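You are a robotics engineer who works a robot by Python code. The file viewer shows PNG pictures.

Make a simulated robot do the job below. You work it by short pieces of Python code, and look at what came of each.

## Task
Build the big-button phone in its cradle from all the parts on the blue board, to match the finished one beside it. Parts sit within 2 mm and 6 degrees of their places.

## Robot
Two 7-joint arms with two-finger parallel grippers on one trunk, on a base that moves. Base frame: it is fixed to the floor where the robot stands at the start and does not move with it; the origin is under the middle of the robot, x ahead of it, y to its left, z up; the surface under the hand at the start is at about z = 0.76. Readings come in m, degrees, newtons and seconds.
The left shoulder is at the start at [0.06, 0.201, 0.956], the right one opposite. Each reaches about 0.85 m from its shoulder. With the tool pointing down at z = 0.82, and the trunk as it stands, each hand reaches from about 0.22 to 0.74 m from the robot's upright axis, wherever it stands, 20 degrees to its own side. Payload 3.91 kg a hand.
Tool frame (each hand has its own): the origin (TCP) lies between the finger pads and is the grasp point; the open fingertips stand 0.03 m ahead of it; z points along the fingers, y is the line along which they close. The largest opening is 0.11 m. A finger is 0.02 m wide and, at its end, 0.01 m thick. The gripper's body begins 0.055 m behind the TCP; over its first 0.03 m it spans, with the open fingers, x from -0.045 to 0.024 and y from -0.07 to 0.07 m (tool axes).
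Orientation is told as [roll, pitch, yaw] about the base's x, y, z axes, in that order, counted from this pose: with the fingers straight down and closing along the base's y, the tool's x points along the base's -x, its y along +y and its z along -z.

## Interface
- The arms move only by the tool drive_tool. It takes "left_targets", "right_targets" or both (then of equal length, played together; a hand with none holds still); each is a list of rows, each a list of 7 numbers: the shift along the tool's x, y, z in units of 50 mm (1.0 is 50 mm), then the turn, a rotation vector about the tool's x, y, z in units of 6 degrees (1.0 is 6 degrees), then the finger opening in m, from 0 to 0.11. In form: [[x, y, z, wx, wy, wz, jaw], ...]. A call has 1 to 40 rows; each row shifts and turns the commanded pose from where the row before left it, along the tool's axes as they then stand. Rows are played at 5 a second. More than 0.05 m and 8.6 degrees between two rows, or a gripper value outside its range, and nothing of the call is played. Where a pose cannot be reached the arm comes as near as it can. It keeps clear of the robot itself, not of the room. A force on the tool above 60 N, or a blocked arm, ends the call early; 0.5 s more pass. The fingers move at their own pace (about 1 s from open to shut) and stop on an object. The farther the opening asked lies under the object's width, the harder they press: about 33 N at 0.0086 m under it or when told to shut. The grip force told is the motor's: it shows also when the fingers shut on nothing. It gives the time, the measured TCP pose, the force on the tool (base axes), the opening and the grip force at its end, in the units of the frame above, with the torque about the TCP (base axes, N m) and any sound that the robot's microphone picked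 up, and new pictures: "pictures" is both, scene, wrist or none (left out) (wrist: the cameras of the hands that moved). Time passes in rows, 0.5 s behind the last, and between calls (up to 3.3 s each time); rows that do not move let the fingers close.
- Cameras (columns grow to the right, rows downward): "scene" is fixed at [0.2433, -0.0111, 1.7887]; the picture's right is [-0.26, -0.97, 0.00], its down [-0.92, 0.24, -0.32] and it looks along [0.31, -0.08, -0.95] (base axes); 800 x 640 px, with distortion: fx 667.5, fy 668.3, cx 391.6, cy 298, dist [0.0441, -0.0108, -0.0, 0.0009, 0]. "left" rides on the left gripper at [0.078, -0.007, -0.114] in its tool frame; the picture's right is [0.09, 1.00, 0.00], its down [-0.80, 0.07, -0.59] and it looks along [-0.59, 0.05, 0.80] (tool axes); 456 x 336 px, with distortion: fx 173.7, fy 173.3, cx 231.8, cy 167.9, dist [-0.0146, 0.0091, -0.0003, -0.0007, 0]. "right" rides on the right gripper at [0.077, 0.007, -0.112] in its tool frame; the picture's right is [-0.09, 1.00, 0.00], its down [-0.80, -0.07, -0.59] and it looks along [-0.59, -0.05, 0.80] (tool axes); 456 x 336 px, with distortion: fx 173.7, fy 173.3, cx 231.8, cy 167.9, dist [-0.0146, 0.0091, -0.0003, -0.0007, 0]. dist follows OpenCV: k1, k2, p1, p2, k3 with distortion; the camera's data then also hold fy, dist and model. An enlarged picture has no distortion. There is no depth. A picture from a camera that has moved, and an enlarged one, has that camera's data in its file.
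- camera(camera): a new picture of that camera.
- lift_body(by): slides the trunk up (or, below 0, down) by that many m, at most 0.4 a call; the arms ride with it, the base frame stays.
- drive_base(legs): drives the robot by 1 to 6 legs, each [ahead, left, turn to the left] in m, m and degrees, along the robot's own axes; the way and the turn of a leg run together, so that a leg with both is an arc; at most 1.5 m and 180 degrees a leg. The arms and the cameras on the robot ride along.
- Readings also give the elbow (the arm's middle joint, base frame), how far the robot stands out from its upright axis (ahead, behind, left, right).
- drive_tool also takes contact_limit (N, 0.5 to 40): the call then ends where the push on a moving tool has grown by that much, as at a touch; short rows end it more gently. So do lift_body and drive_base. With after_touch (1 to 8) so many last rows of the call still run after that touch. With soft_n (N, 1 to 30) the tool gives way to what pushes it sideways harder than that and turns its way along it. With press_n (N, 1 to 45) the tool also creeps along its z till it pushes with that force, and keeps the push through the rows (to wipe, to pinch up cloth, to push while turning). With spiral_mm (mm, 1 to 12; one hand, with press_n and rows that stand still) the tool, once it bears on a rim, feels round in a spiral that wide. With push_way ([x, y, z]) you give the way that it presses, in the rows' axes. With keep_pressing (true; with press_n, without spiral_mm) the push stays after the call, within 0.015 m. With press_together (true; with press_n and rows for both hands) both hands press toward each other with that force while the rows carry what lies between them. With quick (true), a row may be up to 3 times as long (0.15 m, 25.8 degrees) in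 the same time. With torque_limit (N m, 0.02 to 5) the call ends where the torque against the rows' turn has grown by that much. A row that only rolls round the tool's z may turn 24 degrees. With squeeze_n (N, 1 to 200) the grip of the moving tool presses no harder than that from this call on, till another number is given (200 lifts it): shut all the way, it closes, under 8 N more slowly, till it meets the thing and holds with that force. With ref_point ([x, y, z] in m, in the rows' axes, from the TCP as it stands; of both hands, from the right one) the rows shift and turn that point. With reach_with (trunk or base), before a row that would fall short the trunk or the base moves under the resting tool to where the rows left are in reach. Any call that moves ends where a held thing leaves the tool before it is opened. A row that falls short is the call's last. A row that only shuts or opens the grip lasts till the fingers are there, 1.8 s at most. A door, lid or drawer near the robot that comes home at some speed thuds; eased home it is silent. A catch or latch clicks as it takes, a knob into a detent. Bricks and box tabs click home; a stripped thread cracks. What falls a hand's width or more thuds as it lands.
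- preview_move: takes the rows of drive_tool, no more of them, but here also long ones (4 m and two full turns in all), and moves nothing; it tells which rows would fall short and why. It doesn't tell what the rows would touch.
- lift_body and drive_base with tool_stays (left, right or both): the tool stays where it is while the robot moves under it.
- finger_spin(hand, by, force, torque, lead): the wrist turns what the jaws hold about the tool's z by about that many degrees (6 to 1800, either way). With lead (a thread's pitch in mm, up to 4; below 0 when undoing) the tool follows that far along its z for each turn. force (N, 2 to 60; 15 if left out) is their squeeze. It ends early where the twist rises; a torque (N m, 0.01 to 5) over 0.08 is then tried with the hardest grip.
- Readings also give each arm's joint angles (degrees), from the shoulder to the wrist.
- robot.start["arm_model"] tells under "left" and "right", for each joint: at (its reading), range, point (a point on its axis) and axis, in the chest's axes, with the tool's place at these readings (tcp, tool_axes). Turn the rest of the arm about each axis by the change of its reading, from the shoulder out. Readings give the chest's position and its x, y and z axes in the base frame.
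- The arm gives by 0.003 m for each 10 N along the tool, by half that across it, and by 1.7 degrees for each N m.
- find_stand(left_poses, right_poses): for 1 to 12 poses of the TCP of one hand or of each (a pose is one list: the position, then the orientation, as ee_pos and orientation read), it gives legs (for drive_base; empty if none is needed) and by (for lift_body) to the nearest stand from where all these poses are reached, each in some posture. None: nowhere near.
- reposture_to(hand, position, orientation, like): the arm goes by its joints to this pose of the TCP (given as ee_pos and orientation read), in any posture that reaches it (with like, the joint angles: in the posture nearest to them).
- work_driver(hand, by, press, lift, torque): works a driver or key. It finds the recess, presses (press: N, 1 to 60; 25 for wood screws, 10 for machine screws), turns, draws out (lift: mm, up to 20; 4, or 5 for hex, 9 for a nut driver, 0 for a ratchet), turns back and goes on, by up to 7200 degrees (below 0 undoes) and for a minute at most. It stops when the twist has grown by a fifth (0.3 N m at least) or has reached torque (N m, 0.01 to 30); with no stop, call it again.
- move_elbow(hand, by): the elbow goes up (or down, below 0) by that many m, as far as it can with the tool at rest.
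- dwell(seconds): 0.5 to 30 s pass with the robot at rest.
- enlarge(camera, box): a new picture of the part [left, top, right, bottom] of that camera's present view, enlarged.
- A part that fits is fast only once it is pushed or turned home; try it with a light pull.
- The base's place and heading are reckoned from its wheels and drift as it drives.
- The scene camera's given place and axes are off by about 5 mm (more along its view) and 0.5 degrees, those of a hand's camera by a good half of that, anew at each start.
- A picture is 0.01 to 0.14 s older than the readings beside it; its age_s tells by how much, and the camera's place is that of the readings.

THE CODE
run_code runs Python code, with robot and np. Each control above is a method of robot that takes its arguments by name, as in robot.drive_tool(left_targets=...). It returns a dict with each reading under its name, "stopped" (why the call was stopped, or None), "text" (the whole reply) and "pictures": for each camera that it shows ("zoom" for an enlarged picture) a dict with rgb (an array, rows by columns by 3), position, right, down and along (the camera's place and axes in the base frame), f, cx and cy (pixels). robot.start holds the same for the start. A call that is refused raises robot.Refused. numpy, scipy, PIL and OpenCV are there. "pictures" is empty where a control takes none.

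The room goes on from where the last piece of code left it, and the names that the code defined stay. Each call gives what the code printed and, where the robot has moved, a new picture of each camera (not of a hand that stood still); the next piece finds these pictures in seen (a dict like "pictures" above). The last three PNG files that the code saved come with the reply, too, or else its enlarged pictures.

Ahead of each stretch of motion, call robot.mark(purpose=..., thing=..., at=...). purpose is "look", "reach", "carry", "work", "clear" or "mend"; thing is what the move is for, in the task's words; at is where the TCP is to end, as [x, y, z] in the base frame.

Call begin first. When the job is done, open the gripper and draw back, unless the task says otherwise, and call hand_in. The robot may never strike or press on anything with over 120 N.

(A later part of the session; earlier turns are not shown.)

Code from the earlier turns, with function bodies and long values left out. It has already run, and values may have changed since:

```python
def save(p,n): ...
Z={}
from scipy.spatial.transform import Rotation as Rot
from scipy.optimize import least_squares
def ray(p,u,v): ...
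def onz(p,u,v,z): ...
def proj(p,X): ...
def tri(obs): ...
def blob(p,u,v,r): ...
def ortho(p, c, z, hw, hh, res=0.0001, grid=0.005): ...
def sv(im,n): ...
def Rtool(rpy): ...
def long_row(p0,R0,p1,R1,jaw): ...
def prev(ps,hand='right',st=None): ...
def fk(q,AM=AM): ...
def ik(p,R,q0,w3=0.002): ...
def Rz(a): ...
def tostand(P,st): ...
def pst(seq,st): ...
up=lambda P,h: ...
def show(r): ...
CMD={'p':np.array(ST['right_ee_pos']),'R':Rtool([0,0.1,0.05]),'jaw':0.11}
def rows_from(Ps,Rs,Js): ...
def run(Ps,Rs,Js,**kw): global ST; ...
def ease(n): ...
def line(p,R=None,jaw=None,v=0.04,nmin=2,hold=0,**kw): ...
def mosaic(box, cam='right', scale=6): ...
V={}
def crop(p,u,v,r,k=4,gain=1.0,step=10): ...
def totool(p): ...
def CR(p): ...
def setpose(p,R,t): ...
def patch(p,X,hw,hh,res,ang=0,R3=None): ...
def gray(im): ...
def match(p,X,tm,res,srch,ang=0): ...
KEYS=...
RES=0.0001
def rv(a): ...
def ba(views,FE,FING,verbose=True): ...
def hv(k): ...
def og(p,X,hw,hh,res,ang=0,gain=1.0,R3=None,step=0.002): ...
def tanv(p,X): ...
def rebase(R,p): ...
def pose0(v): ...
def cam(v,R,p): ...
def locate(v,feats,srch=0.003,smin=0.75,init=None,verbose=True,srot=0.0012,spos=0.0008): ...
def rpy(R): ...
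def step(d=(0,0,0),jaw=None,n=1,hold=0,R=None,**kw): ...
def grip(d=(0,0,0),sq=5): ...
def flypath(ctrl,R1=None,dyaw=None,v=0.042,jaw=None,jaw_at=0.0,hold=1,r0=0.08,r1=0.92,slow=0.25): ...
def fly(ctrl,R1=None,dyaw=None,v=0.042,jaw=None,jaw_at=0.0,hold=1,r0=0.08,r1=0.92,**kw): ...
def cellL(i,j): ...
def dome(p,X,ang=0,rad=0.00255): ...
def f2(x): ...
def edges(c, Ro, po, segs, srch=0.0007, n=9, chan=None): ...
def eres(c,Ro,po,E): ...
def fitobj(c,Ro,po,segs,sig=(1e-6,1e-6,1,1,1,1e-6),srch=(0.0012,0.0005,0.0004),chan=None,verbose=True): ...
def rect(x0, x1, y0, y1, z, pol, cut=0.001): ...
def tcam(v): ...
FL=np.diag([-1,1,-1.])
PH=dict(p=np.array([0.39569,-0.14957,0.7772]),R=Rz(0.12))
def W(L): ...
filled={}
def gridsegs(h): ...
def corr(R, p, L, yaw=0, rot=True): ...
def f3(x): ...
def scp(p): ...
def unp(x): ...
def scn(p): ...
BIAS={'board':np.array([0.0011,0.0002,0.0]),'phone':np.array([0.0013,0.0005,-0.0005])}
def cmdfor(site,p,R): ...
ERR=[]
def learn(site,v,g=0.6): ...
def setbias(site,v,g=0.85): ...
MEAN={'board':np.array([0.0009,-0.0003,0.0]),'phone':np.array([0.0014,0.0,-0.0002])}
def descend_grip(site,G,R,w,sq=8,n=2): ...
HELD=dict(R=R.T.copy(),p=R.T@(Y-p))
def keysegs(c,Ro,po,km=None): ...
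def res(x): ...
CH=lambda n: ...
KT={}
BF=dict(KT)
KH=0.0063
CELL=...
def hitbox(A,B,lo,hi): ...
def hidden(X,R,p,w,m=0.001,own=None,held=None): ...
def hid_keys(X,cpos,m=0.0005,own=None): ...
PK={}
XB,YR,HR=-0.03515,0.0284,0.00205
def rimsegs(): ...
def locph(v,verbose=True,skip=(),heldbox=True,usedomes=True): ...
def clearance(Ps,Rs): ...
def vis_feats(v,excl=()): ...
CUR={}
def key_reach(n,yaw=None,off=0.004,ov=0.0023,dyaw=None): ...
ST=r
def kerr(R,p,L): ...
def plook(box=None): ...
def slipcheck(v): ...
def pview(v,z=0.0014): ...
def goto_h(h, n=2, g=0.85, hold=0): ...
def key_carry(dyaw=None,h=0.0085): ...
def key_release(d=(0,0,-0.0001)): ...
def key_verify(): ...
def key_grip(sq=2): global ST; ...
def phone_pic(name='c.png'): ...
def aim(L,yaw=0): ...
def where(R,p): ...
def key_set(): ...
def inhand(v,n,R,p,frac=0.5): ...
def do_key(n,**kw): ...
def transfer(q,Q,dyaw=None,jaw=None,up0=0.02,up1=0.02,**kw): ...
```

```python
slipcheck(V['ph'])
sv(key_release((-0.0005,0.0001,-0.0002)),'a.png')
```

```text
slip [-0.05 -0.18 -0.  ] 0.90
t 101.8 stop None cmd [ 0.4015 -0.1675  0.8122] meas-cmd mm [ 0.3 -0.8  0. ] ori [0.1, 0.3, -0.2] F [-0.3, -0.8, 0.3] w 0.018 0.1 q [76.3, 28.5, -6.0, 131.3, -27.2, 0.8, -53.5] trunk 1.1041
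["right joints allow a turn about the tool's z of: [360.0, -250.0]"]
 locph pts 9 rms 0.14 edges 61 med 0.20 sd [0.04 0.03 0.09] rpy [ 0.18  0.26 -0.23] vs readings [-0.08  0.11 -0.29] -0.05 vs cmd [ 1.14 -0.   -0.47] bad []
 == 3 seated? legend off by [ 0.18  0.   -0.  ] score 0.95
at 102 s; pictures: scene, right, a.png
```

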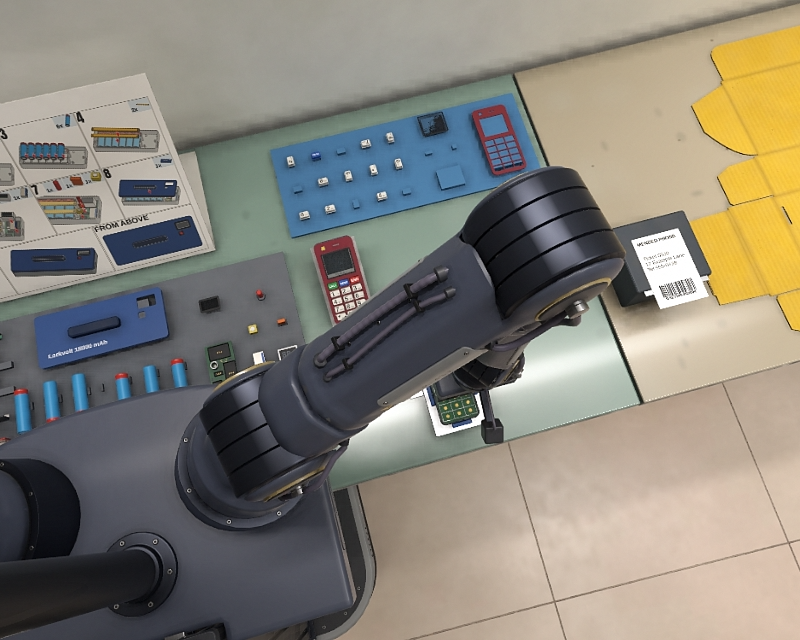

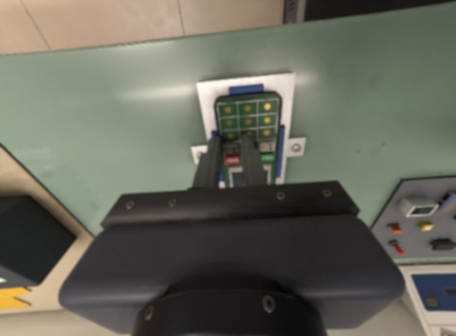

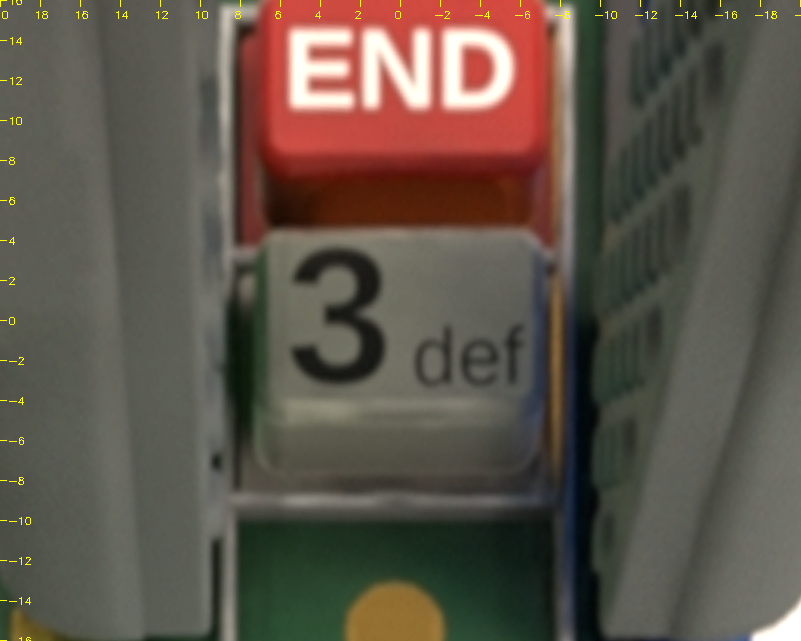

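```python
def key_set():
    ims=[]
    goto_h(0.0027);plook()
    for k in range(2):
        d=CUR['d'];u=d[2]-KH*1000
        if u<1.1: break
        if np.abs(d[:2]).max()>0.7 and u>1.9: goto_h(0.0021,n=1,g=1.0)
        else: goto_h(0.0002,n=2,g=0.9)
        plook()
    ims.append(pview(V['ph']));d=CUR['d'];u=d[2]-KH*1000;sl=slipcheck(V['ph'])
    if u<1.2 and np.abs(d[:2]).max()<0.8 and sl is not None and np.abs(sl).max()<0.0004:
        ims.append(key_release((-d[0]*0.0006,-d[1]*0.0006,-max(0.0001,(u-0.4)/1000))));ok=True
    else: ok=False;print(' NOT RELEASED')
    sv(np.hstack(ims),'a.png');return ok
print(do_key('4'))
```

```text
path 0.38 m rows 12 clear 0.037 wall 0.143
t 105.1 stop None cmd [ 0.7454 -0.1316  0.8124] meas-cmd mm [ 0.4 -0.8 -0.2] ori [0.1, -0.1, 0.2] F [-0.1, -0.5, -1.0] w 0.0232 0.0 q [25.0, 47.0, -9.1, 93.2, -20.4, 31.3, -14.1] trunk 1.1049
["right joints allow a turn about the tool's z of: [250.0, -190.0]"]
locate n 2 rms px 0.09 p [ 745.75 -131.78  811.92] rpy [ 0.13 -0.02  0.15] vs readings [-0.39  0.48 -0.7 ] [ 0.01  0.   -0.01] vs cmd [ 0.39 -0.21 -0.5 ] bad []
t 106.5 stop None cmd [ 0.7457 -0.1314  0.8056] meas-cmd mm [1.  0.2 0.4] ori [0.0, -0.2, 0.1] F [0.6, 0.4, 0.1] w 0.0141 12.1 q [24.9, 47.9, -9.4, 93.1, -20.6, 30.2, -13.7] trunk 1.1049
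["right joints allow a turn about the tool's z of: [250.0, -190.0]"]
 width 0.0141 grip 12.1 t 106.5
locate n 1 rms px 0.02 p [ 745.59 -131.89  805.87] rpy [-0.02 -0.21  0.14] vs readings [-0.93 -0.17 -0.54] [-0.  0.  0.] vs cmd [-0.06 -0.46  0.25] bad []
 key match 0.88 moved [ 0.18 -0.29  0.  ] lift guess 0.09 in tool [-4.6   0.03 28.17]
 path 0.39 m rows 13 clear 0.031 wall 0.143
t 109.5 stop None cmd [ 0.3895 -0.1324  0.8211] meas-cmd mm [ 0.1 -0.2 -0.2] ori [0.0, -0.3, -0.4] F [-0.4, -0.1, -0.3] w 0.0142 4.1 q [71.9, 27.2, -12.9, 138.7, -34.1, -6.4, -47.5] trunk 1.105
["right joints allow a turn about the tool's z of: [340.0, -180.0]"]
 locph pts 7 rms 0.17 edges 45 med 0.41 sd [0.07 0.04 0.15] rpy [ 0.04 -0.28 -0.2 ] vs readings [0.74 0.21 0.1 ] 0.11 vs cmd [ 1.5   0.1  -0.21] bad []
 >> key off by x 0.44 y -0.28, underside 9.20 mm, rpy [ 0.06 -0.07 -0.05] tips 13.64
 slip [ 0.04  0.   -0.  ] 0.89
t 110.1 stop None cmd [ 0.3892 -0.1321  0.8147] meas-cmd mm [ 0.3 -1.9 -1.4] ori [0.0, -0.3, -0.3] F [0.5, 0.6, -0.6] w 0.0142 3.4 q [71.6, 28.8, -13.7, 138.2, -33.9, -7.7, -47.7] trunk 1.105
["right joints allow a turn about the tool's z of: [340.0, -180.0]"]
 locph pts 5 rms 0.17 edges 40 med 0.48 sd [0.07 0.04 0.16] rpy [ 0.05 -0.31 -0.26] vs readings [0.76 0.29 0.49] 0.05 vs cmd [ 0.71 -0.58 -0.21] bad []
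 >> key off by x -0.69 y -0.71, underside 2.81 mm, rpy [ 0.06 -0.1  -0.11] tips 7.26
t 110.6 stop None cmd [ 0.3899 -0.1314  0.814 ] meas-cmd mm [ 1.  -0.2 -0.2] ori [-0.1, -0.3, -0.3] F [-0.7, -0.3, -0.3] w 0.0142 3.7 q [70.8, 29.1, -14.2, 138.3, -33.4, -8.1, -47.8] trunk 1.105
["right joints allow a turn about the tool's z of: [340.0, -180.0]"]
 locph pts 7 rms 0.13 edges 39 med 0.37 sd [0.06 0.04 0.13] rpy [-0.07 -0.31 -0.31] vs readings [ 0.37  0.2  -0.06] 0.01 vs cmd [ 1.13 -0.27  0.05] bad []
 >> key off by x 0.48 y 0.28, underside 2.37 mm, rpy [-0.06 -0.11 -0.16] tips 6.82
t 111.3 stop None cmd [ 0.3895 -0.1318  0.8119] meas-cmd mm [ 1.1 -0.7  0.3] ori [0.1, -0.3, -0.3] F [0.5, 0.5, 1.1] w 0.0142 3.6 q [70.9, 29.6, -14.2, 138.1, -33.5, -8.4, -47.8] trunk 1.105
["right joints allow a turn about the tool's z of: [340.0, -180.0]"]
 locph pts 5 rms 0.15 edges 39 med 0.44 sd [0.07 0.04 0.15] rpy [ 0.04 -0.35 -0.24] vs readings [0.22 0.51 0.07] 0.05 vs cmd [ 1.35 -0.39  0.22] bad []
 >> key off by x 0.29 y -0.17, underside 0.48 mm, rpy [ 0.06 -0.14 -0.09] tips 4.92
 slip [-0.03 -0.02  0.  ] 0.88
t 112.9 stop None cmd [ 0.3893 -0.1317  0.8118] meas-cmd mm [-0.4 -1.4 -0.4] ori [-0.3, 0.0, -0.3] F [-0.1, 0.2, -0.1] w 0.0171 0.1 q [69.7, 29.9, -15.4, 138.1, -32.9, -8.8, -48.0] trunk 1.105
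["right joints allow a turn about the tool's z of: [340.0, -180.0]"]
 locph pts 6 rms 0.12 edges 37 med 0.44 sd [0.07 0.04 0.14] rpy [-0.25 -0.01 -0.36] vs readings [0.65 0.32 0.01] -0.1 vs cmd [ 0.72 -0.46 -0.49] bad []
 == 4 seated? legend off by [ 0.26 -0.1  -0.  ] score 0.87
True
at 113 s; pictures: scene, right, c.png, b.png, a.png
```

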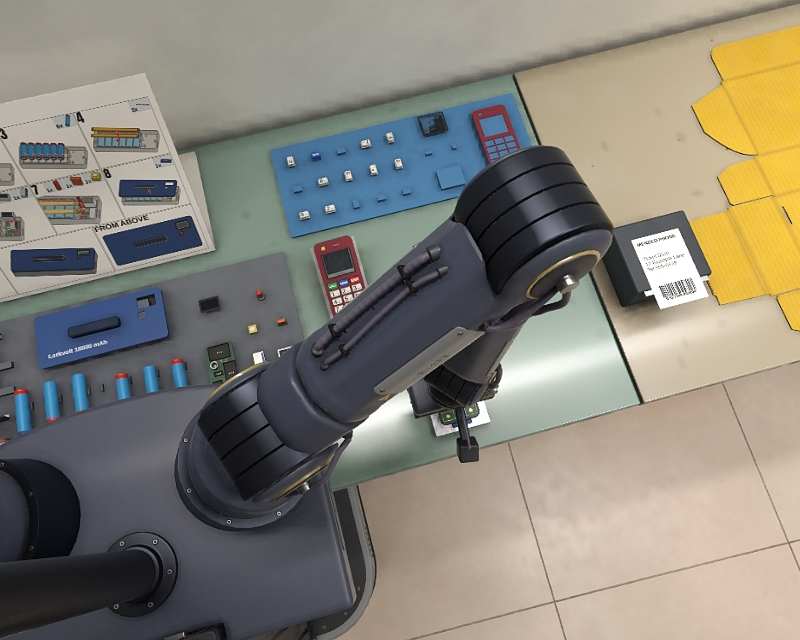

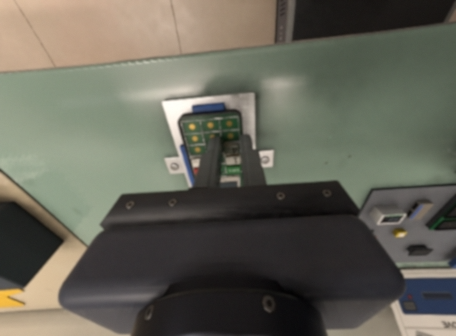

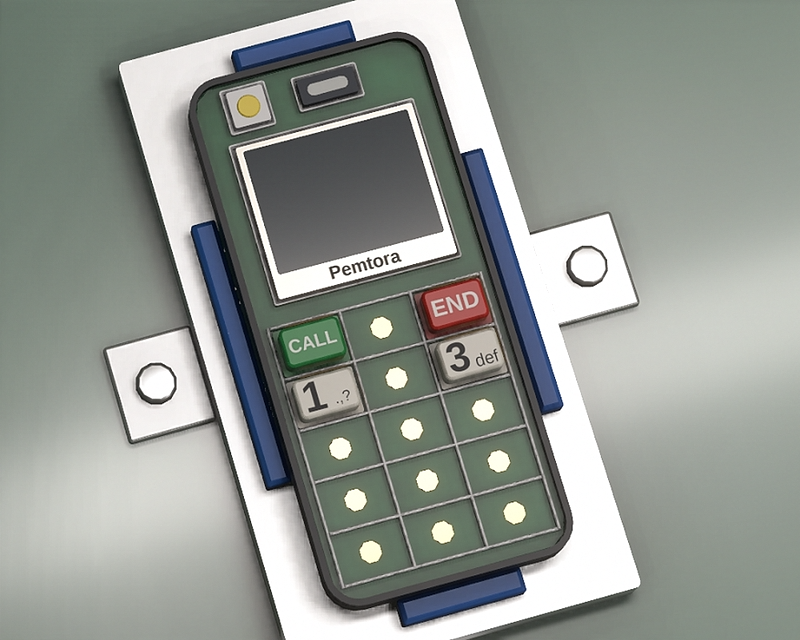

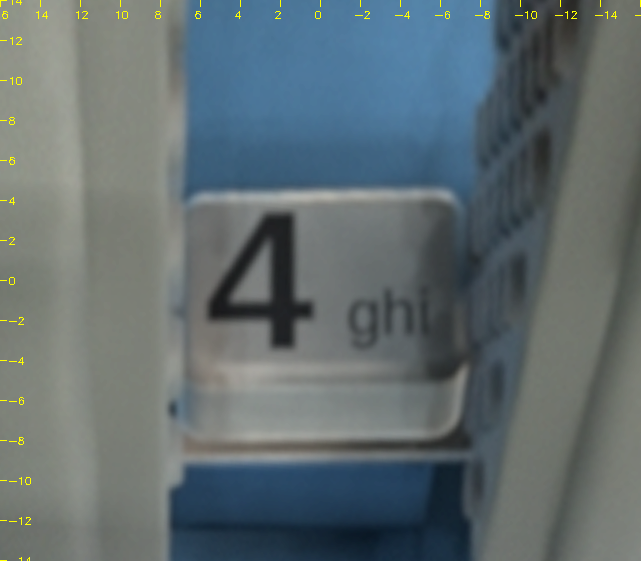

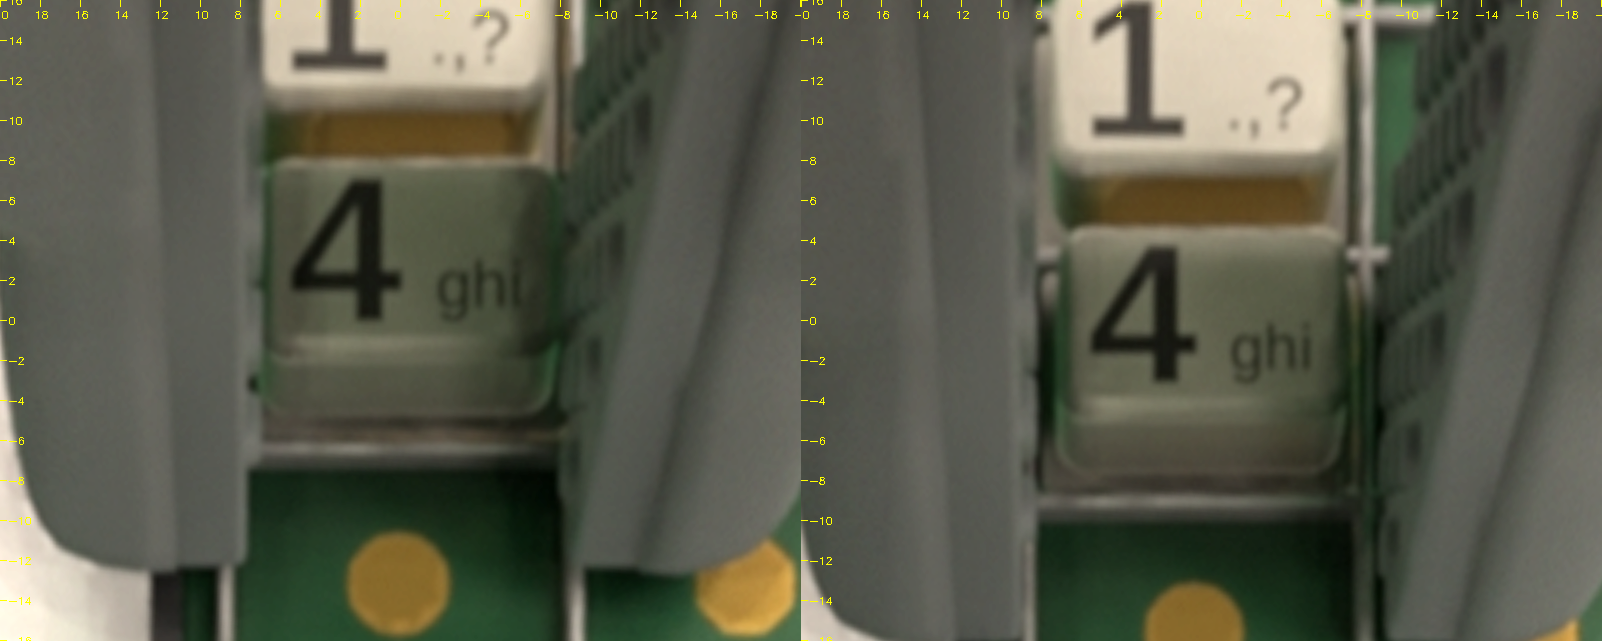

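```python
Z['pe']=robot.enlarge(camera='scene',box=[325,135,425,215])['pictures']['zoom'];cs=scn(Z['pe'])
off_=np.mean([match(cs,KT[n]['X'],KT[n]['tm'],RES,0.002,KT[n]['ang'])[2]-KT[n]['X'] for n in ['5','*','0','7','9']],0);print(off_*1000)
GX={0:0.74958,1:0.80158,2:0.85357}
def gridpos(n):
    X=KT[n]['X'];i=int(round((X[0]-0.7496)/0.052));j=int(round((0.0014-X[1])/0.044))
    return np.array([GX[i],0.0014-0.04401*j,0.77762-0.00626])
ims=[og(cs,gridpos(n)+off_,0.012,0.012,0.00006,gain=1.6,step=0.002) for n in ['END','3','4','CALL']]
sv(np.hstack(ims),'a.png')
c=cam(V['grip'],*V['grip']['T'])
sv(np.hstack([og(c,gridpos(n),0.014,0.014,0.00006,gain=1.6,step=0.002) for n in ['3','CALL']]),'b.png')
print([tanv(c,gridpos(n)) for n in ['3','CALL']])
```

```text
[ 0.0569 -0.0826  0.    ]
[array([0.5618, 0.2454]), array([ 0.5618, -0.3252])]
at 113 s; pictures: a.png, b.png
```

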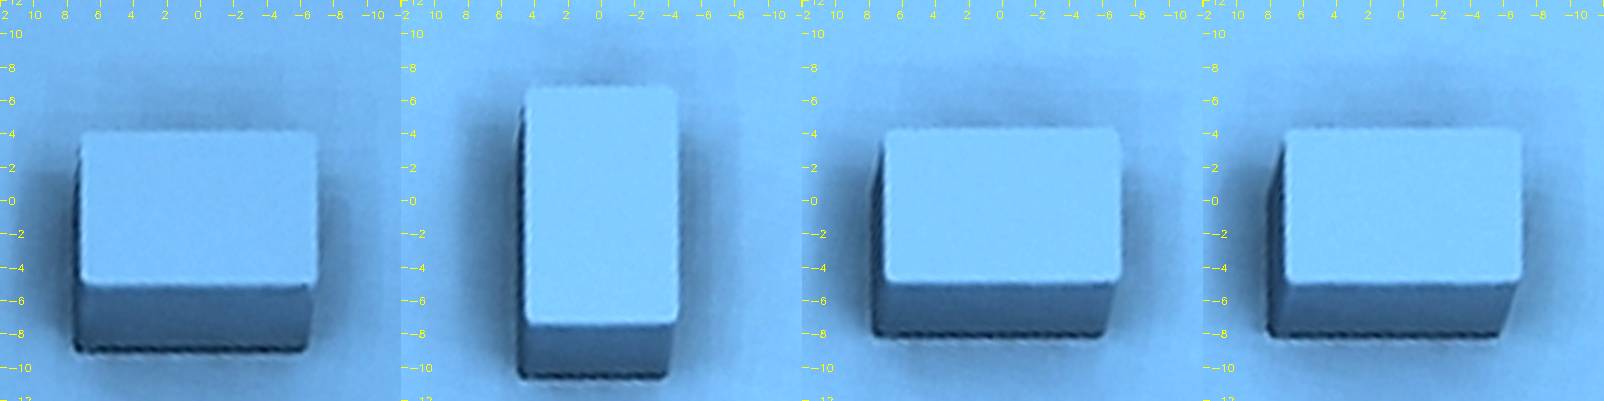

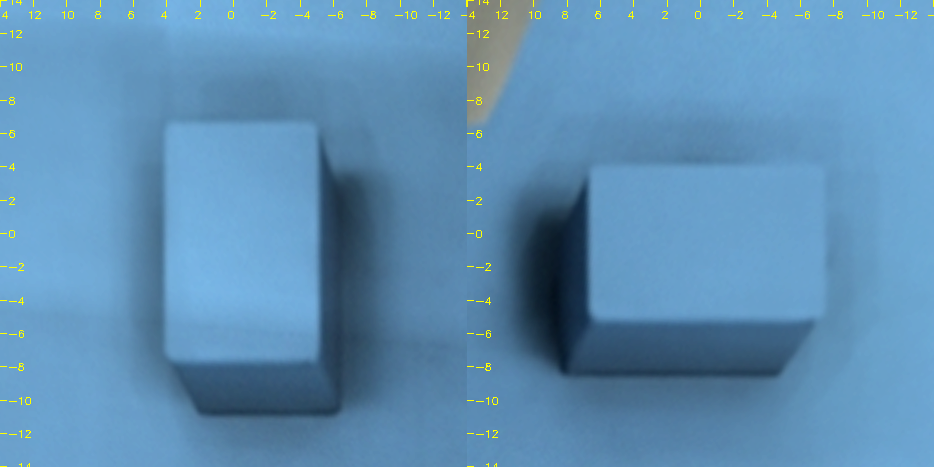

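```python
ZP=0.77085
def pedsegs():
    S=[]
    for n in KEYS:
        if n in BF: continue
        g=gridpos(n);a,b=(0.0071,0.0046) if abs(KEYS[n][3])==90 else (0.0046,0.0071)
        S+=rect(g[0]-a,g[0]+a,g[1]-b,g[1]+b,ZP,1,0.001)
    return S
def locate(v,feats,srch=0.003,smin=0.75,srot=0.0008,spos=0.0007,verbose=True):
    R0,p0=pose0(v);R,p=R0,p0;I=np.eye(3);O=np.zeros(3)
    for it in range(3):
        c=cam(v,R,p);obs=[]
        for n,f in feats.items():
            uv,s,Y=match(c,f['X'],f['tm'],RES,srch if it==0 else 0.0008,f['ang'])
            if smin<s<0.9999: obs.append((n,f['X'],uv,s))
        X=np.array([o[1] for o in obs]).reshape(-1,3);U=np.array([o[2] for o in obs]).reshape(-1,2)
        S=[s_ for s_ in pedsegs() if not hidden(np.array(s_[:2]),R,p,v['width'],0.002,held=((-0.012,-0.012,0),(0.012,0.012,0.04))).any()]
        E=edges(c,I,O,S,0.0016 if it==0 else 0.0005,n=3) if (it>0 or len(X)==0) else []
        def res(x):
            cc=cam(v,rv(x[:3])@R0,p0+x[3:])
            return np.r_[((proj(cc,X)-U)/0.3).ravel() if len(X) else [],eres(cc,I,O,E)/0.8 if E else [],x[:3]/srot,x[3:]/spos]
        s=least_squares(res,np.r_[Rot.from_matrix(R@R0.T).as_rotvec(),p-p0],x_scale=1e-3,loss='soft_l1')
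        R,p=rv(s.x[:3])@R0,p0+s.x[3:]
    e=s.fun[:2*len(X)].reshape(-1,2)*0.3;ee=s.fun[2*len(X):-6]*0.8;cov=np.linalg.inv(s.jac.T@s.jac)
    if verbose: print(' locate pts',len(X),'rms %.2f'%(np.sqrt((e**2).mean()) if len(X) else 0),'edges',len(E),'med %.2f'%(np.median(np.abs(ee)) if E else 0),'sd',(np.sqrt(np.diag(cov))[3:]*1000).round(2),'p',(p*1000).round(2),'rpy',rpy(R).round(2),'vs readings',(s.x[3:]*1000).round(2),'vs cmd',((p-v['cmdp'])*1000).round(2))
    v['T']=(R,p);v['obs']={o[0]:o[2] for o in obs};return R,p
locate(V['grip'],vis_feats(V['grip']))
KTOP=0.0067
for n in PK: PK[n]['L']=PK[n]['L']+[-0.00018,0.000015,0.0003]
print(do_key('6'))
```

```text
locate pts 1 rms 0.53 edges 22 med 0.39 sd [0.09 0.08 0.13] p [ 746.14 -131.43  805.32] rpy [-0.07 -0.21  0.17] vs readings [-0.39  0.29 -1.08] vs cmd [ 0.48 -0.   -0.29]
NO PATH
False
at 113 s; pictures: none, as the robot has not moved
```

```python
def transfer(q,Q,dyaw=None,jaw=None,up0=0.02,up1=0.02,**kw):
    p=CMD['p'];best=None;u=(q-p)*[1,1,0];far=p[0]>q[0]
    endc=min(clearance([p,p],[CMD['R']]*2)[0],clearance([q,q],[Q]*2)[0])
    cands=[]
    for h in(0.05,0.065,0.08,0.1,0.125,0.15):
        for dy in(0,-0.04,-0.08,-0.12,-0.16,-0.2):
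            for h2 in sorted({0.05,h}):
                for f in(0.1,0.0,-0.1):
                    a=p+u*(f if far else 0.1)+[0,dy*far,h if far else h2];b=q-u*(0.1 if far else f)+[0,dy*(not far),h2 if far else h]
                    ctrl=[p+[0,0,up0],a,b,q+[0,0,up1],q]
                    cands.append((np.linalg.norm(np.diff(np.array([p]+ctrl),axis=0),axis=1).sum(),ctrl))
    for _,ctrl in sorted(cands,key=lambda c:c[0]):
        Ps,Rs,Js=flypath(ctrl,Q,dyaw,jaw=jaw,jaw_at=0.08,hold=0,r0=0.06,r1=0.93)
        cl=clearance(Ps,Rs);L=np.linalg.norm(np.diff(np.array([p]+Ps),axis=0),axis=1).sum()
        if cl[0]>=min(0.022,endc-0.003) and cl[1]>0.012: best=1;break
    if best is None: print('NO PATH',endc);return None
    t=robot.preview_move(right_targets=rows_from(Ps,Rs,Js))['text']
    if 'every row' not in t: print('NOT MOVED',t);return None
    print(' path %.2f m rows %d clear %.3f wall %.3f'%(L,len(Ps),*cl))
    return run(Ps,Rs,Js,**kw)
print(do_key('6'))
```

```text
path 0.49 m rows 16 clear 0.027 wall 0.143
t 116.6 stop None cmd [0.7448 0.0014 0.8124] meas-cmd mm [-0.1 -1.6  0.1] ori [-0.3, -0.1, -0.3] F [0.2, 0.3, -1.0] w 0.0212 0.1 q [3.2, 49.6, -16.3, 104.5, -19.2, 23.2, 4.3] trunk 1.1046
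["right joints allow a turn about the tool's z of: [240.0, -210.0]"]
 locate pts 1 rms 0.14 edges 12 med 0.28 sd [0.12 0.06 0.17] p [744.87   1.07 812.5 ] rpy [-0.28 -0.17 -0.22] vs readings [-0.49  0.96 -0.64] vs cmd [ 0.08 -0.32  0.08]
t 117.8 stop None cmd [0.7453 0.0016 0.8052] meas-cmd mm [-0.1  0.9  0.1] ori [-0.2, 0.1, -0.1] F [-1.5, -0.1, 0.0] w 0.0151 0.0 q [3.7, 50.9, -16.0, 103.7, -19.2, 22.8, 4.1] trunk 1.1045
["right joints allow a turn about the tool's z of: [240.0, -210.0]"]
 width 0.0141 grip 7.3 t 118.5
 locate pts 1 rms 0.24 edges 12 med 0.27 sd [0.2  0.14 0.31] p [745.68   1.5  804.97] rpy [-0.24  0.22  0.05] vs readings [-0.11  0.1  -1.01] vs cmd [ 0.39 -0.11 -0.24]
 key match 0.90 moved [0.05 0.02 0.  ] lift guess 0.02 in tool [-4.05  0.02 27.3 ]
 path 0.49 m rows 16 clear 0.022 wall 0.143
t 122.1 stop None cmd [ 0.3902 -0.1673  0.8202] meas-cmd mm [-1.7  0.9 -1.4] ori [-0.1, 0.2, 0.0] F [0.0, -0.9, 0.1] w 0.0146 4.3 q [80.1, 26.7, -4.4, 132.5, -22.5, 0.8, -61.2] trunk 1.1044
["right joints allow a turn about the tool's z of: [340.0, -250.0]"]
 locph pts 5 rms 0.11 edges 42 med 0.24 sd [0.07 0.04 0.13] rpy [-0.11  0.22 -0.12] vs readings [0.86 0.21 0.22] -0.15 vs cmd [ 0.19  1.37 -1.64] bad []
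 >> key off by x -0.91 y 1.03, underside 7.76 mm, rpy [ 0.13 -0.01  0.03] tips 11.38
 slip [-0.01 -0.   -0.  ] 0.92
t 123.0 stop None cmd [ 0.391  -0.1681  0.815 ] meas-cmd mm [-0.2  0.5  0.3] ori [-0.2, 0.2, -0.1] F [0.0, 0.7, 0.2] w 0.0146 3.9 q [79.3, 27.9, -5.1, 132.0, -22.4, 0.1, -60.9] trunk 1.1044
["right joints allow a turn about the tool's z of: [360.0, -250.0]"]
 locph pts 5 rms 0.11 edges 43 med 0.17 sd [0.06 0.03 0.13] rpy [-0.2   0.18 -0.16] vs readings [ 0.01  0.18 -1.11] -0.11 vs cmd [ 0.75  0.68 -1.42] bad []
 >> key off by x 0.45 y -0.53, underside 2.82 mm, rpy [ 0.04 -0.05 -0.01] tips 6.43
t 123.5 stop None cmd [ 0.3905 -0.1675  0.8124] meas-cmd mm [1.5 0.7 0.5] ori [-0.2, 0.2, 0.0] F [-0.7, 0.4, -0.6] w 0.0146 4.0 q [79.0, 28.3, -5.4, 132.0, -22.4, -0.3, -60.9] trunk 1.1044
["right joints allow a turn about the tool's z of: [340.0, -180.0]"]
 locph pts 6 rms 0.08 edges 41 med 0.29 sd [0.06 0.03 0.11] rpy [-0.18  0.18 -0.12] vs readings [-0.29  0.24 -0.39] -0.13 vs cmd [ 1.36  0.91 -0.34] bad []
 >> key off by x 0.60 y 0.30, underside 1.23 mm, rpy [ 0.06 -0.04  0.03] tips 4.85
t 124.3 stop None cmd [ 0.39   -0.1678  0.8114] meas-cmd mm [ 0.7 -0.5 -1.3] ori [-0.1, 0.1, -0.1] F [0.8, 0.4, 1.0] w 0.0146 3.7 q [79.4, 28.6, -5.2, 131.8, -22.5, -0.4, -61.0] trunk 1.1044
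["right joints allow a turn about the tool's z of: [340.0, -180.0]"]
 locph pts 6 rms 0.11 edges 39 med 0.27 sd [0.06 0.03 0.12] rpy [-0.14  0.08 -0.11] vs readings [0.19 1.06 0.43] -0.09 vs cmd [ 1.25  0.73 -0.62] bad []
 >> key off by x -0.02 y -0.08, underside -0.02 mm, rpy [ 0.1  -0.15  0.04] tips 3.59
 slip [-0.03 -0.   -0.  ] 0.91
t 125.1 stop None cmd [ 0.39   -0.1677  0.8113] meas-cmd mm [ 0.3 -0.7 -1.7] ori [-0.1, 0.2, -0.1] F [-0.7, 0.5, 0.7] w 0.0181 0.0 q [79.4, 28.7, -5.3, 131.7, -22.5, -0.4, -60.9] trunk 1.1043
["right joints allow a turn about the tool's z of: [340.0, -180.0]"]
 locph pts 6 rms 0.10 edges 40 med 0.29 sd [0.06 0.03 0.11] rpy [-0.11  0.15 -0.14] vs readings [0.2  1.12 0.46] -0.11 vs cmd [ 0.87  0.65 -1.  ] bad []
 == 6 seated? legend off by [-0.2  -0.17  0.  ] score 0.97
True
at 125 s; pictures: scene, right, c.png, b.png, a.png
```

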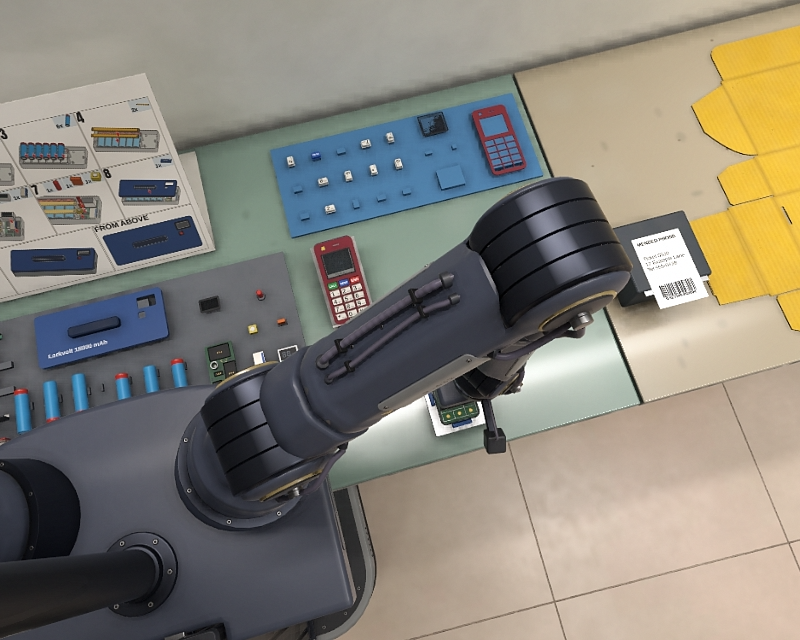

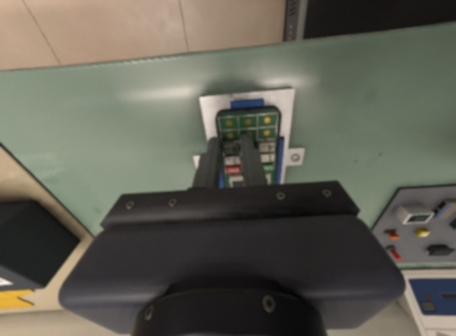

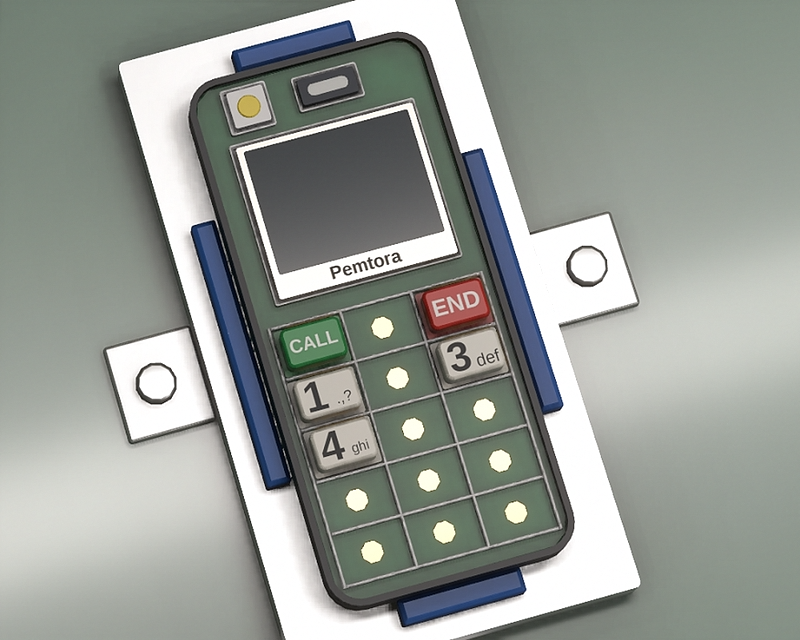

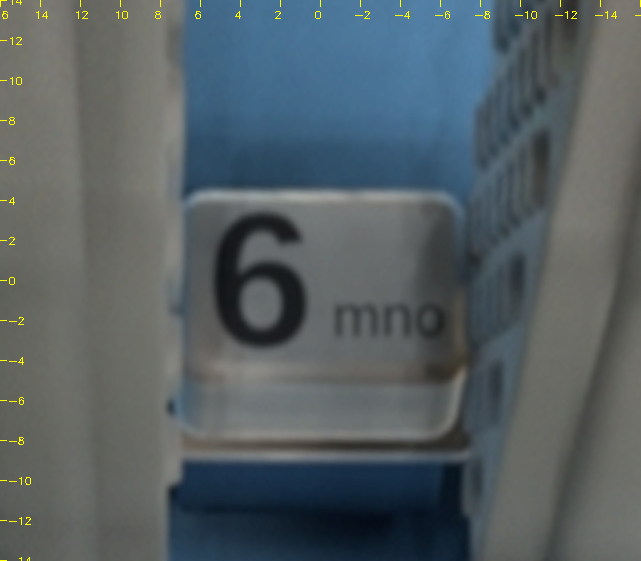

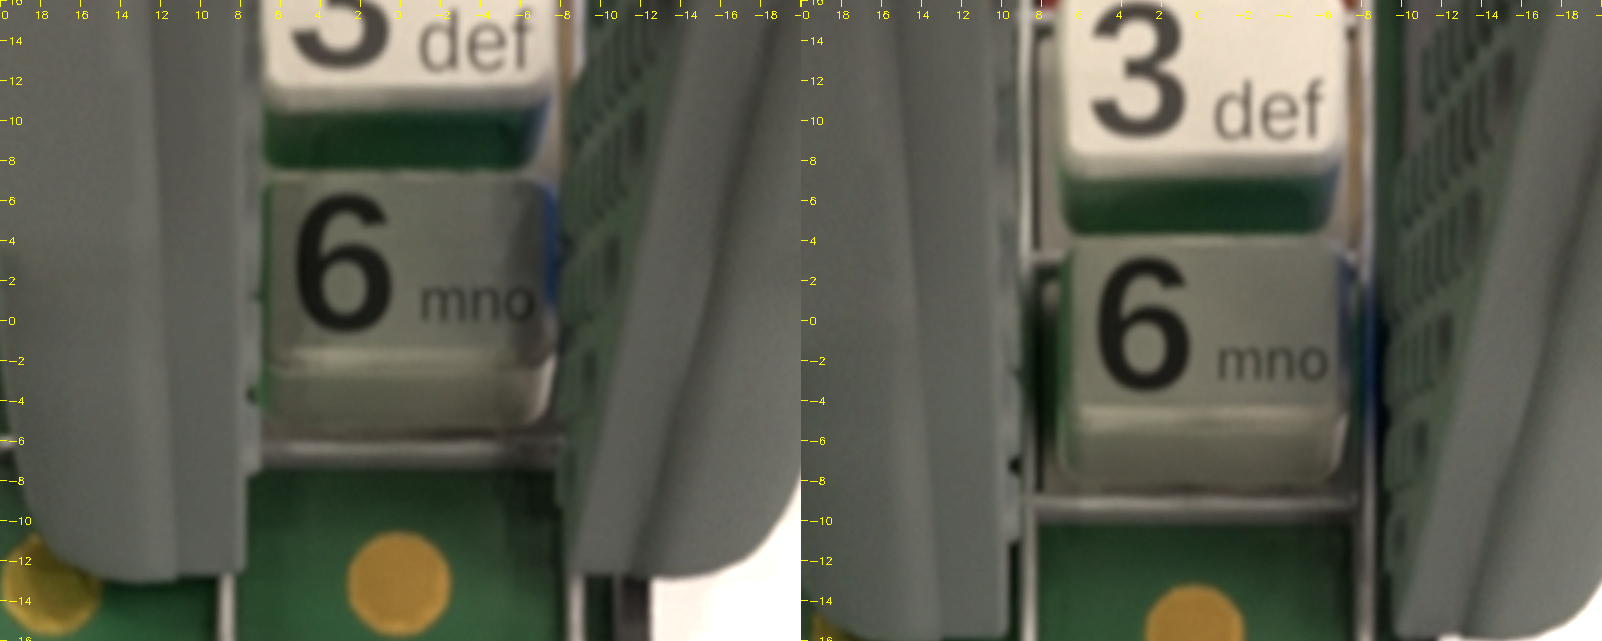

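```python
Ep=[e[1] for e in ERR if e[0]=='phone'][7:];Ep=np.array(Ep);print(Ep.mean(0),Ep.std(0))
prs=[(ERR[i][1],ERR[i+1][1]) for i in range(len(ERR)-1) if ERR[i][0]=='phone' and ERR[i+1][0]=='phone'][5:]
A=np.array([a for a,b in prs])-Ep.mean(0);B=np.array([b for a,b in prs])-Ep.mean(0)
g_=(A*B).sum(0)/(A*A).sum(0);print('gain',g_,'resid',(B-A*g_).std(0))
MEAN['phone']=Ep.mean(0)/1000
def goto_h(h,n=2,g=None,hold=0):
    e=V['ph']['T'][1]-V['ph']['cmdp'];BIAS['phone']=MEAN['phone']+np.array([0.35,0.5,0.6])*(e-MEAN['phone'])
    t,Rg=aim(cellL(*CELL[CUR['n']])+[0,0,KH+h]);q,Q=cmdfor('phone',t,Rg)
    return step(q-CMD['p'],R=Q,n=n,hold=hold)
# rim edges, calibrated in the last pictures
for k in ['ph','rel','v6']:
    if k=='v6': continue
    c=cam(V[k],*V[k]['T'])
    for nm,S in dict(bi=[((XB,0.02,HR),(XB,-0.02,HR),1)],bo=[((XB-0.0016,0.02,HR),(XB-0.0016,0.016,HR),-1)],li=[((-0.028,0.0284,HR),(-0.015,0.0284,HR),-1)],lo=[((-0.028,0.03,HR),(-0.015,0.03,HR),1)],ro=[((-0.015,-0.03,HR),(-0.028,-0.03,HR),1)]).items():
        E=edges(c,PH['R'],PH['p'],S,0.0006);print(k,nm,np.round([e[4]*1000 for e in E],2))
```

```text
[ 1.1343  0.3116 -0.7828] [0.4566 0.469  0.6596]
gain [0.3212 0.6665 0.5773] resid [0.3528 0.3432 0.4732]
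ph bi [0.12]
ph bo []
ph li []
ph lo []
ph ro [-0.05 -0.05 -0.04 -0.04 -0.05 -0.05 -0.06 -0.04]
rel bi [0.19 0.1 ]
rel bo []
rel li []
rel lo []
rel ro [-0.04 -0.03 -0.03 -0.03 -0.03 -0.04 -0.05 -0.03]
at 125 s; pictures: none, as the robot has not moved
```

```python
_gs=gridsegs
def gridsegs(h):
    S=_gs(h)
    for x0,x1 in[(-0.028,-0.018),(-0.018,-0.008)]:
        S+=[((x0,0.03004,HR),(x1,0.03004,HR),1),((x1,-0.03004,HR),(x0,-0.03004,HR),1)]
    return S
import inspect
def locph(v,verbose=True,skip=(),heldbox=True,usedomes=True):
    R0,p0=pose0(v);R,p=R0,p0;w=v['width']
    for it in range(3):
        hb=HELD.get('box') if heldbox else None
        c=cam(v,R,p);X=[];U=[];nm=[];sg=[];cp=c['position']
        for i in range(5):
            for j in range(3):
                if (i,j) in filled or (i,j) in skip or not usedomes: continue
                P=W(cellL(i,j));ring=P+0.003*np.array([[1,0,0],[-1,0,0],[0,1,0],[0,-1,0]])
                if hidden(ring,R,p,w,0.0003,held=hb).any() or hid_keys(ring,cp,0).any(): continue
                d=dome(c,P)
                if d: X.append(P);U.append(d[0]);nm.append((i,j));sg.append(0.2)
        for n,f in PK.items():
            P=W(f['L']);ring=P+np.array([[.004,.0065,0],[-.004,.0065,0],[.004,-.0065,0],[-.004,-.0065,0]])
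            uv=proj(c,ring)
            if hidden(ring,R,p,w,0.0002,held=hb).any() or uv.min()<3 or uv[:,0].max()>v['rgb'].shape[1]-3 or uv[:,1].max()>v['rgb'].shape[0]-3: continue
            uv,s,Y=match(c,P,f['tm'],RES,0.0025 if it==0 else 0.0009,f['ang']+rpy(PH['R']@FL)[2])
            if 0.8<s<0.9999: X.append(P);U.append(uv);nm.append(n);sg.append(0.7)
        X=np.array(X).reshape(-1,3);U=np.array(U).reshape(-1,2);sg=np.array(sg)
        E=[]
        if it>0 or len(X)<1:
            S=[]
            for A,B,pol in gridsegs(0.0014):
                A=np.array(A);B=np.array(B)
                for a,b in((0,.33),(.33,.67),(.67,1)):
                    P=W(np.array([A+(B-A)*a,A+(B-A)*b]))
                    if not(hidden(P,R,p,w,0.001,held=hb).any() or hid_keys(P,cp,0.0006 if pol==1 else 0.0008).any()): S.append((A+(B-A)*a,A+(B-A)*b,pol))
            E=edges(c,PH['R'],PH['p'],S,0.0013 if it==0 else 0.0005,n=1)
        def res(x):
            cc=cam(v,rv(x[:3])@R0,p0+x[3:])
            return np.r_[((proj(cc,X)-U)/sg[:,None]).ravel() if len(X) else [],eres(cc,PH['R'],PH['p'],E)/0.7 if E else [],x[:3]/np.array([0.0008,0.0008,0.002]),x[3:]/0.0007]
        s=least_squares(res,np.r_[Rot.from_matrix(R@R0.T).as_rotvec(),p-p0],x_scale=1e-3,loss='soft_l1')
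        R,p=rv(s.x[:3])@R0,p0+s.x[3:]
    e=s.fun[:2*len(X)].reshape(-1,2)*sg[:,None];ee=s.fun[2*len(X):-6]*0.7
    cov=np.linalg.inv(s.jac.T@s.jac)
    if verbose: print(' locph pts',len(X),'rms %.2f'%(np.sqrt((e**2).mean()) if len(X) else 0),'edges',len(E),'med %.2f'%(np.median(np.abs(ee)) if E else 0),'sd',(np.sqrt(np.diag(cov))[3:]*1000).round(2),'rpy',rpy(R).round(2),'vs readings',(s.x[3:]*1000).round(2),np.degrees(s.x[2]).round(2),'vs cmd',((p-v['cmdp'])*1000).round(2),'bad',[(n,q.round(1).tolist()) for n,q in zip(nm,e) if np.abs(q).max()>0.9])
    v['T']=(R,p);return R,p
locph(V['rel'])
PB=[165,95,300,185]
print(do_key('9'))
```

```text
locph pts 7 rms 0.09 edges 45 med 0.31 sd [0.06 0.03 0.11] rpy [-0.11  0.15 -0.14] vs readings [0.18 1.12 0.5 ] -0.11 vs cmd [ 0.86  0.64 -0.96] bad []
 path 0.50 m rows 17 clear 0.058 wall 0.020
t 129.3 stop None cmd [ 0.8533 -0.1782  0.8124] meas-cmd mm [-0.9 -0.7 -0.6] ori [0.2, 0.1, 89.8] F [-0.5, 0.6, 0.2] w 0.0214 0.1 q [35.1, 60.7, 12.1, 60.5, -35.4, 54.1, -100.0] trunk 1.1051
["right joints allow a turn about the tool's z of: [310.0, -80.0]"]
 locate pts 2 rms 0.28 edges 15 med 0.26 sd [0.05 0.09 0.14] p [ 853.59 -178.08  811.06] rpy [ 0.21  0.13 89.85] vs readings [ 1.67  0.15 -0.79] vs cmd [ 0.28  0.15 -1.36]
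t 131.1 stop None cmd [ 0.8537 -0.1783  0.8062] meas-cmd mm [ 1.3 -0.5  1.8] ori [-0.1, 0.2, 89.8] F [-0.7, 0.6, 0.1] w 0.0136 12.3 q [35.4, 61.3, 12.1, 60.4, -35.4, 53.4, -100.1] trunk 1.1051
["right joints allow a turn about the tool's z of: [310.0, -80.0]"]
 width 0.0136 grip 12.3 t 131.1
 locate pts 1 rms 0.39 edges 15 med 0.25 sd [0.11 0.21 0.26] p [ 853.68 -178.33  805.87] rpy [-0.11  0.16 89.82] vs readings [ 0.24  0.44 -0.88] vs cmd [ 0.01  0.   -0.35]
 key match 0.86 moved [-0.19  0.84  0.  ] lift guess 0.42 in tool [-4.77 -0.15 27.81]
 path 0.51 m rows 17 clear 0.058 wall 0.020
t 134.8 stop None cmd [ 0.3769 -0.1672  0.8206] meas-cmd mm [ 0.9  0.1 -1.1] ori [0.1, -0.1, -0.2] F [-0.6, 0.4, -0.2] w 0.014 4.0 q [85.3, 26.3, -1.7, 132.6, -18.3, 1.0, -68.3] trunk 1.1041
["right joints allow a turn about the tool's z of: [340.0, -170.0]"]
 locph pts 6 rms 0.10 edges 36 med 0.28 sd [0.07 0.04 0.13] rpy [ 0.07 -0.05 -0.23] vs readings [0.64 0.15 0.74] -0.14 vs cmd [ 1.17  0.84 -0.79] bad []
 >> key off by x 0.13 y 0.61, underside 8.51 mm, rpy [ 0.17 -0.2  -0.08] tips 12.62
 slip [0.07 0.15 0.  ] 0.88
t 135.5 stop None cmd [ 0.3769 -0.1675  0.8148] meas-cmd mm [ 0.7 -1.  -0.9] ori [0.0, -0.1, -0.2] F [-0.7, 0.2, 0.2] w 0.014 4.6 q [85.0, 27.7, -2.2, 132.1, -18.4, 0.1, -68.2] trunk 1.104
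["right joints allow a turn about the tool's z of: [360.0, -250.0]"]
 locph pts 3 rms 0.05 edges 33 med 0.22 sd [0.08 0.04 0.14] rpy [-0.05 -0.06 -0.25] vs readings [-0.35  1.01 -0.44] -0.13 vs cmd [ 0.7   0.18 -0.85] bad []
 >> key off by x -0.34 y -0.38, underside 2.65 mm, rpy [ 0.05 -0.21 -0.1 ] tips 6.76
t 136.1 stop None cmd [ 0.3771 -0.1672  0.8124] meas-cmd mm [1.  1.1 0.1] ori [0.0, -0.1, -0.2] F [0.8, -0.5, 0.3] w 0.014 4.5 q [84.7, 28.2, -2.5, 132.1, -18.4, -0.4, -68.2] trunk 1.1041
["right joints allow a turn about the tool's z of: [350.0, -170.0]"]
 locph pts 4 rms 0.11 edges 30 med 0.17 sd [0.08 0.04 0.14] rpy [ 0.02 -0.01 -0.17] vs readings [ 0.19 -0.53  0.45] -0.01 vs cmd [ 0.83  0.36 -0.34] bad []
 >> key off by x -0.07 y 0.17, underside 0.70 mm, rpy [ 0.12 -0.17 -0.02] tips 4.82
 slip [0.02 0.2  0.  ] 0.88
t 137.2 stop None cmd [ 0.3771 -0.1673  0.812 ] meas-cmd mm [ 1.1  0.9 -0. ] ori [0.1, -0.1, -0.2] F [-0.5, 0.3, -0.2] w 0.0185 0.1 q [84.5, 28.3, -2.6, 132.0, -18.3, -0.3, -68.1] trunk 1.104
["right joints allow a turn about the tool's z of: [350.0, -170.0]"]
 locph pts 5 rms 0.14 edges 34 med 0.25 sd [0.08 0.04 0.14] rpy [ 0.09  0.02 -0.03] vs readings [ 0.12 -1.    0.29] 0.13 vs cmd [ 0.89 -0.28 -0.62] bad []
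 == 9 seated? legend off by [-0.25  0.27  0.  ] score 0.92
True
at 137 s; pictures: scene, right, c.png, b.png, a.png
```

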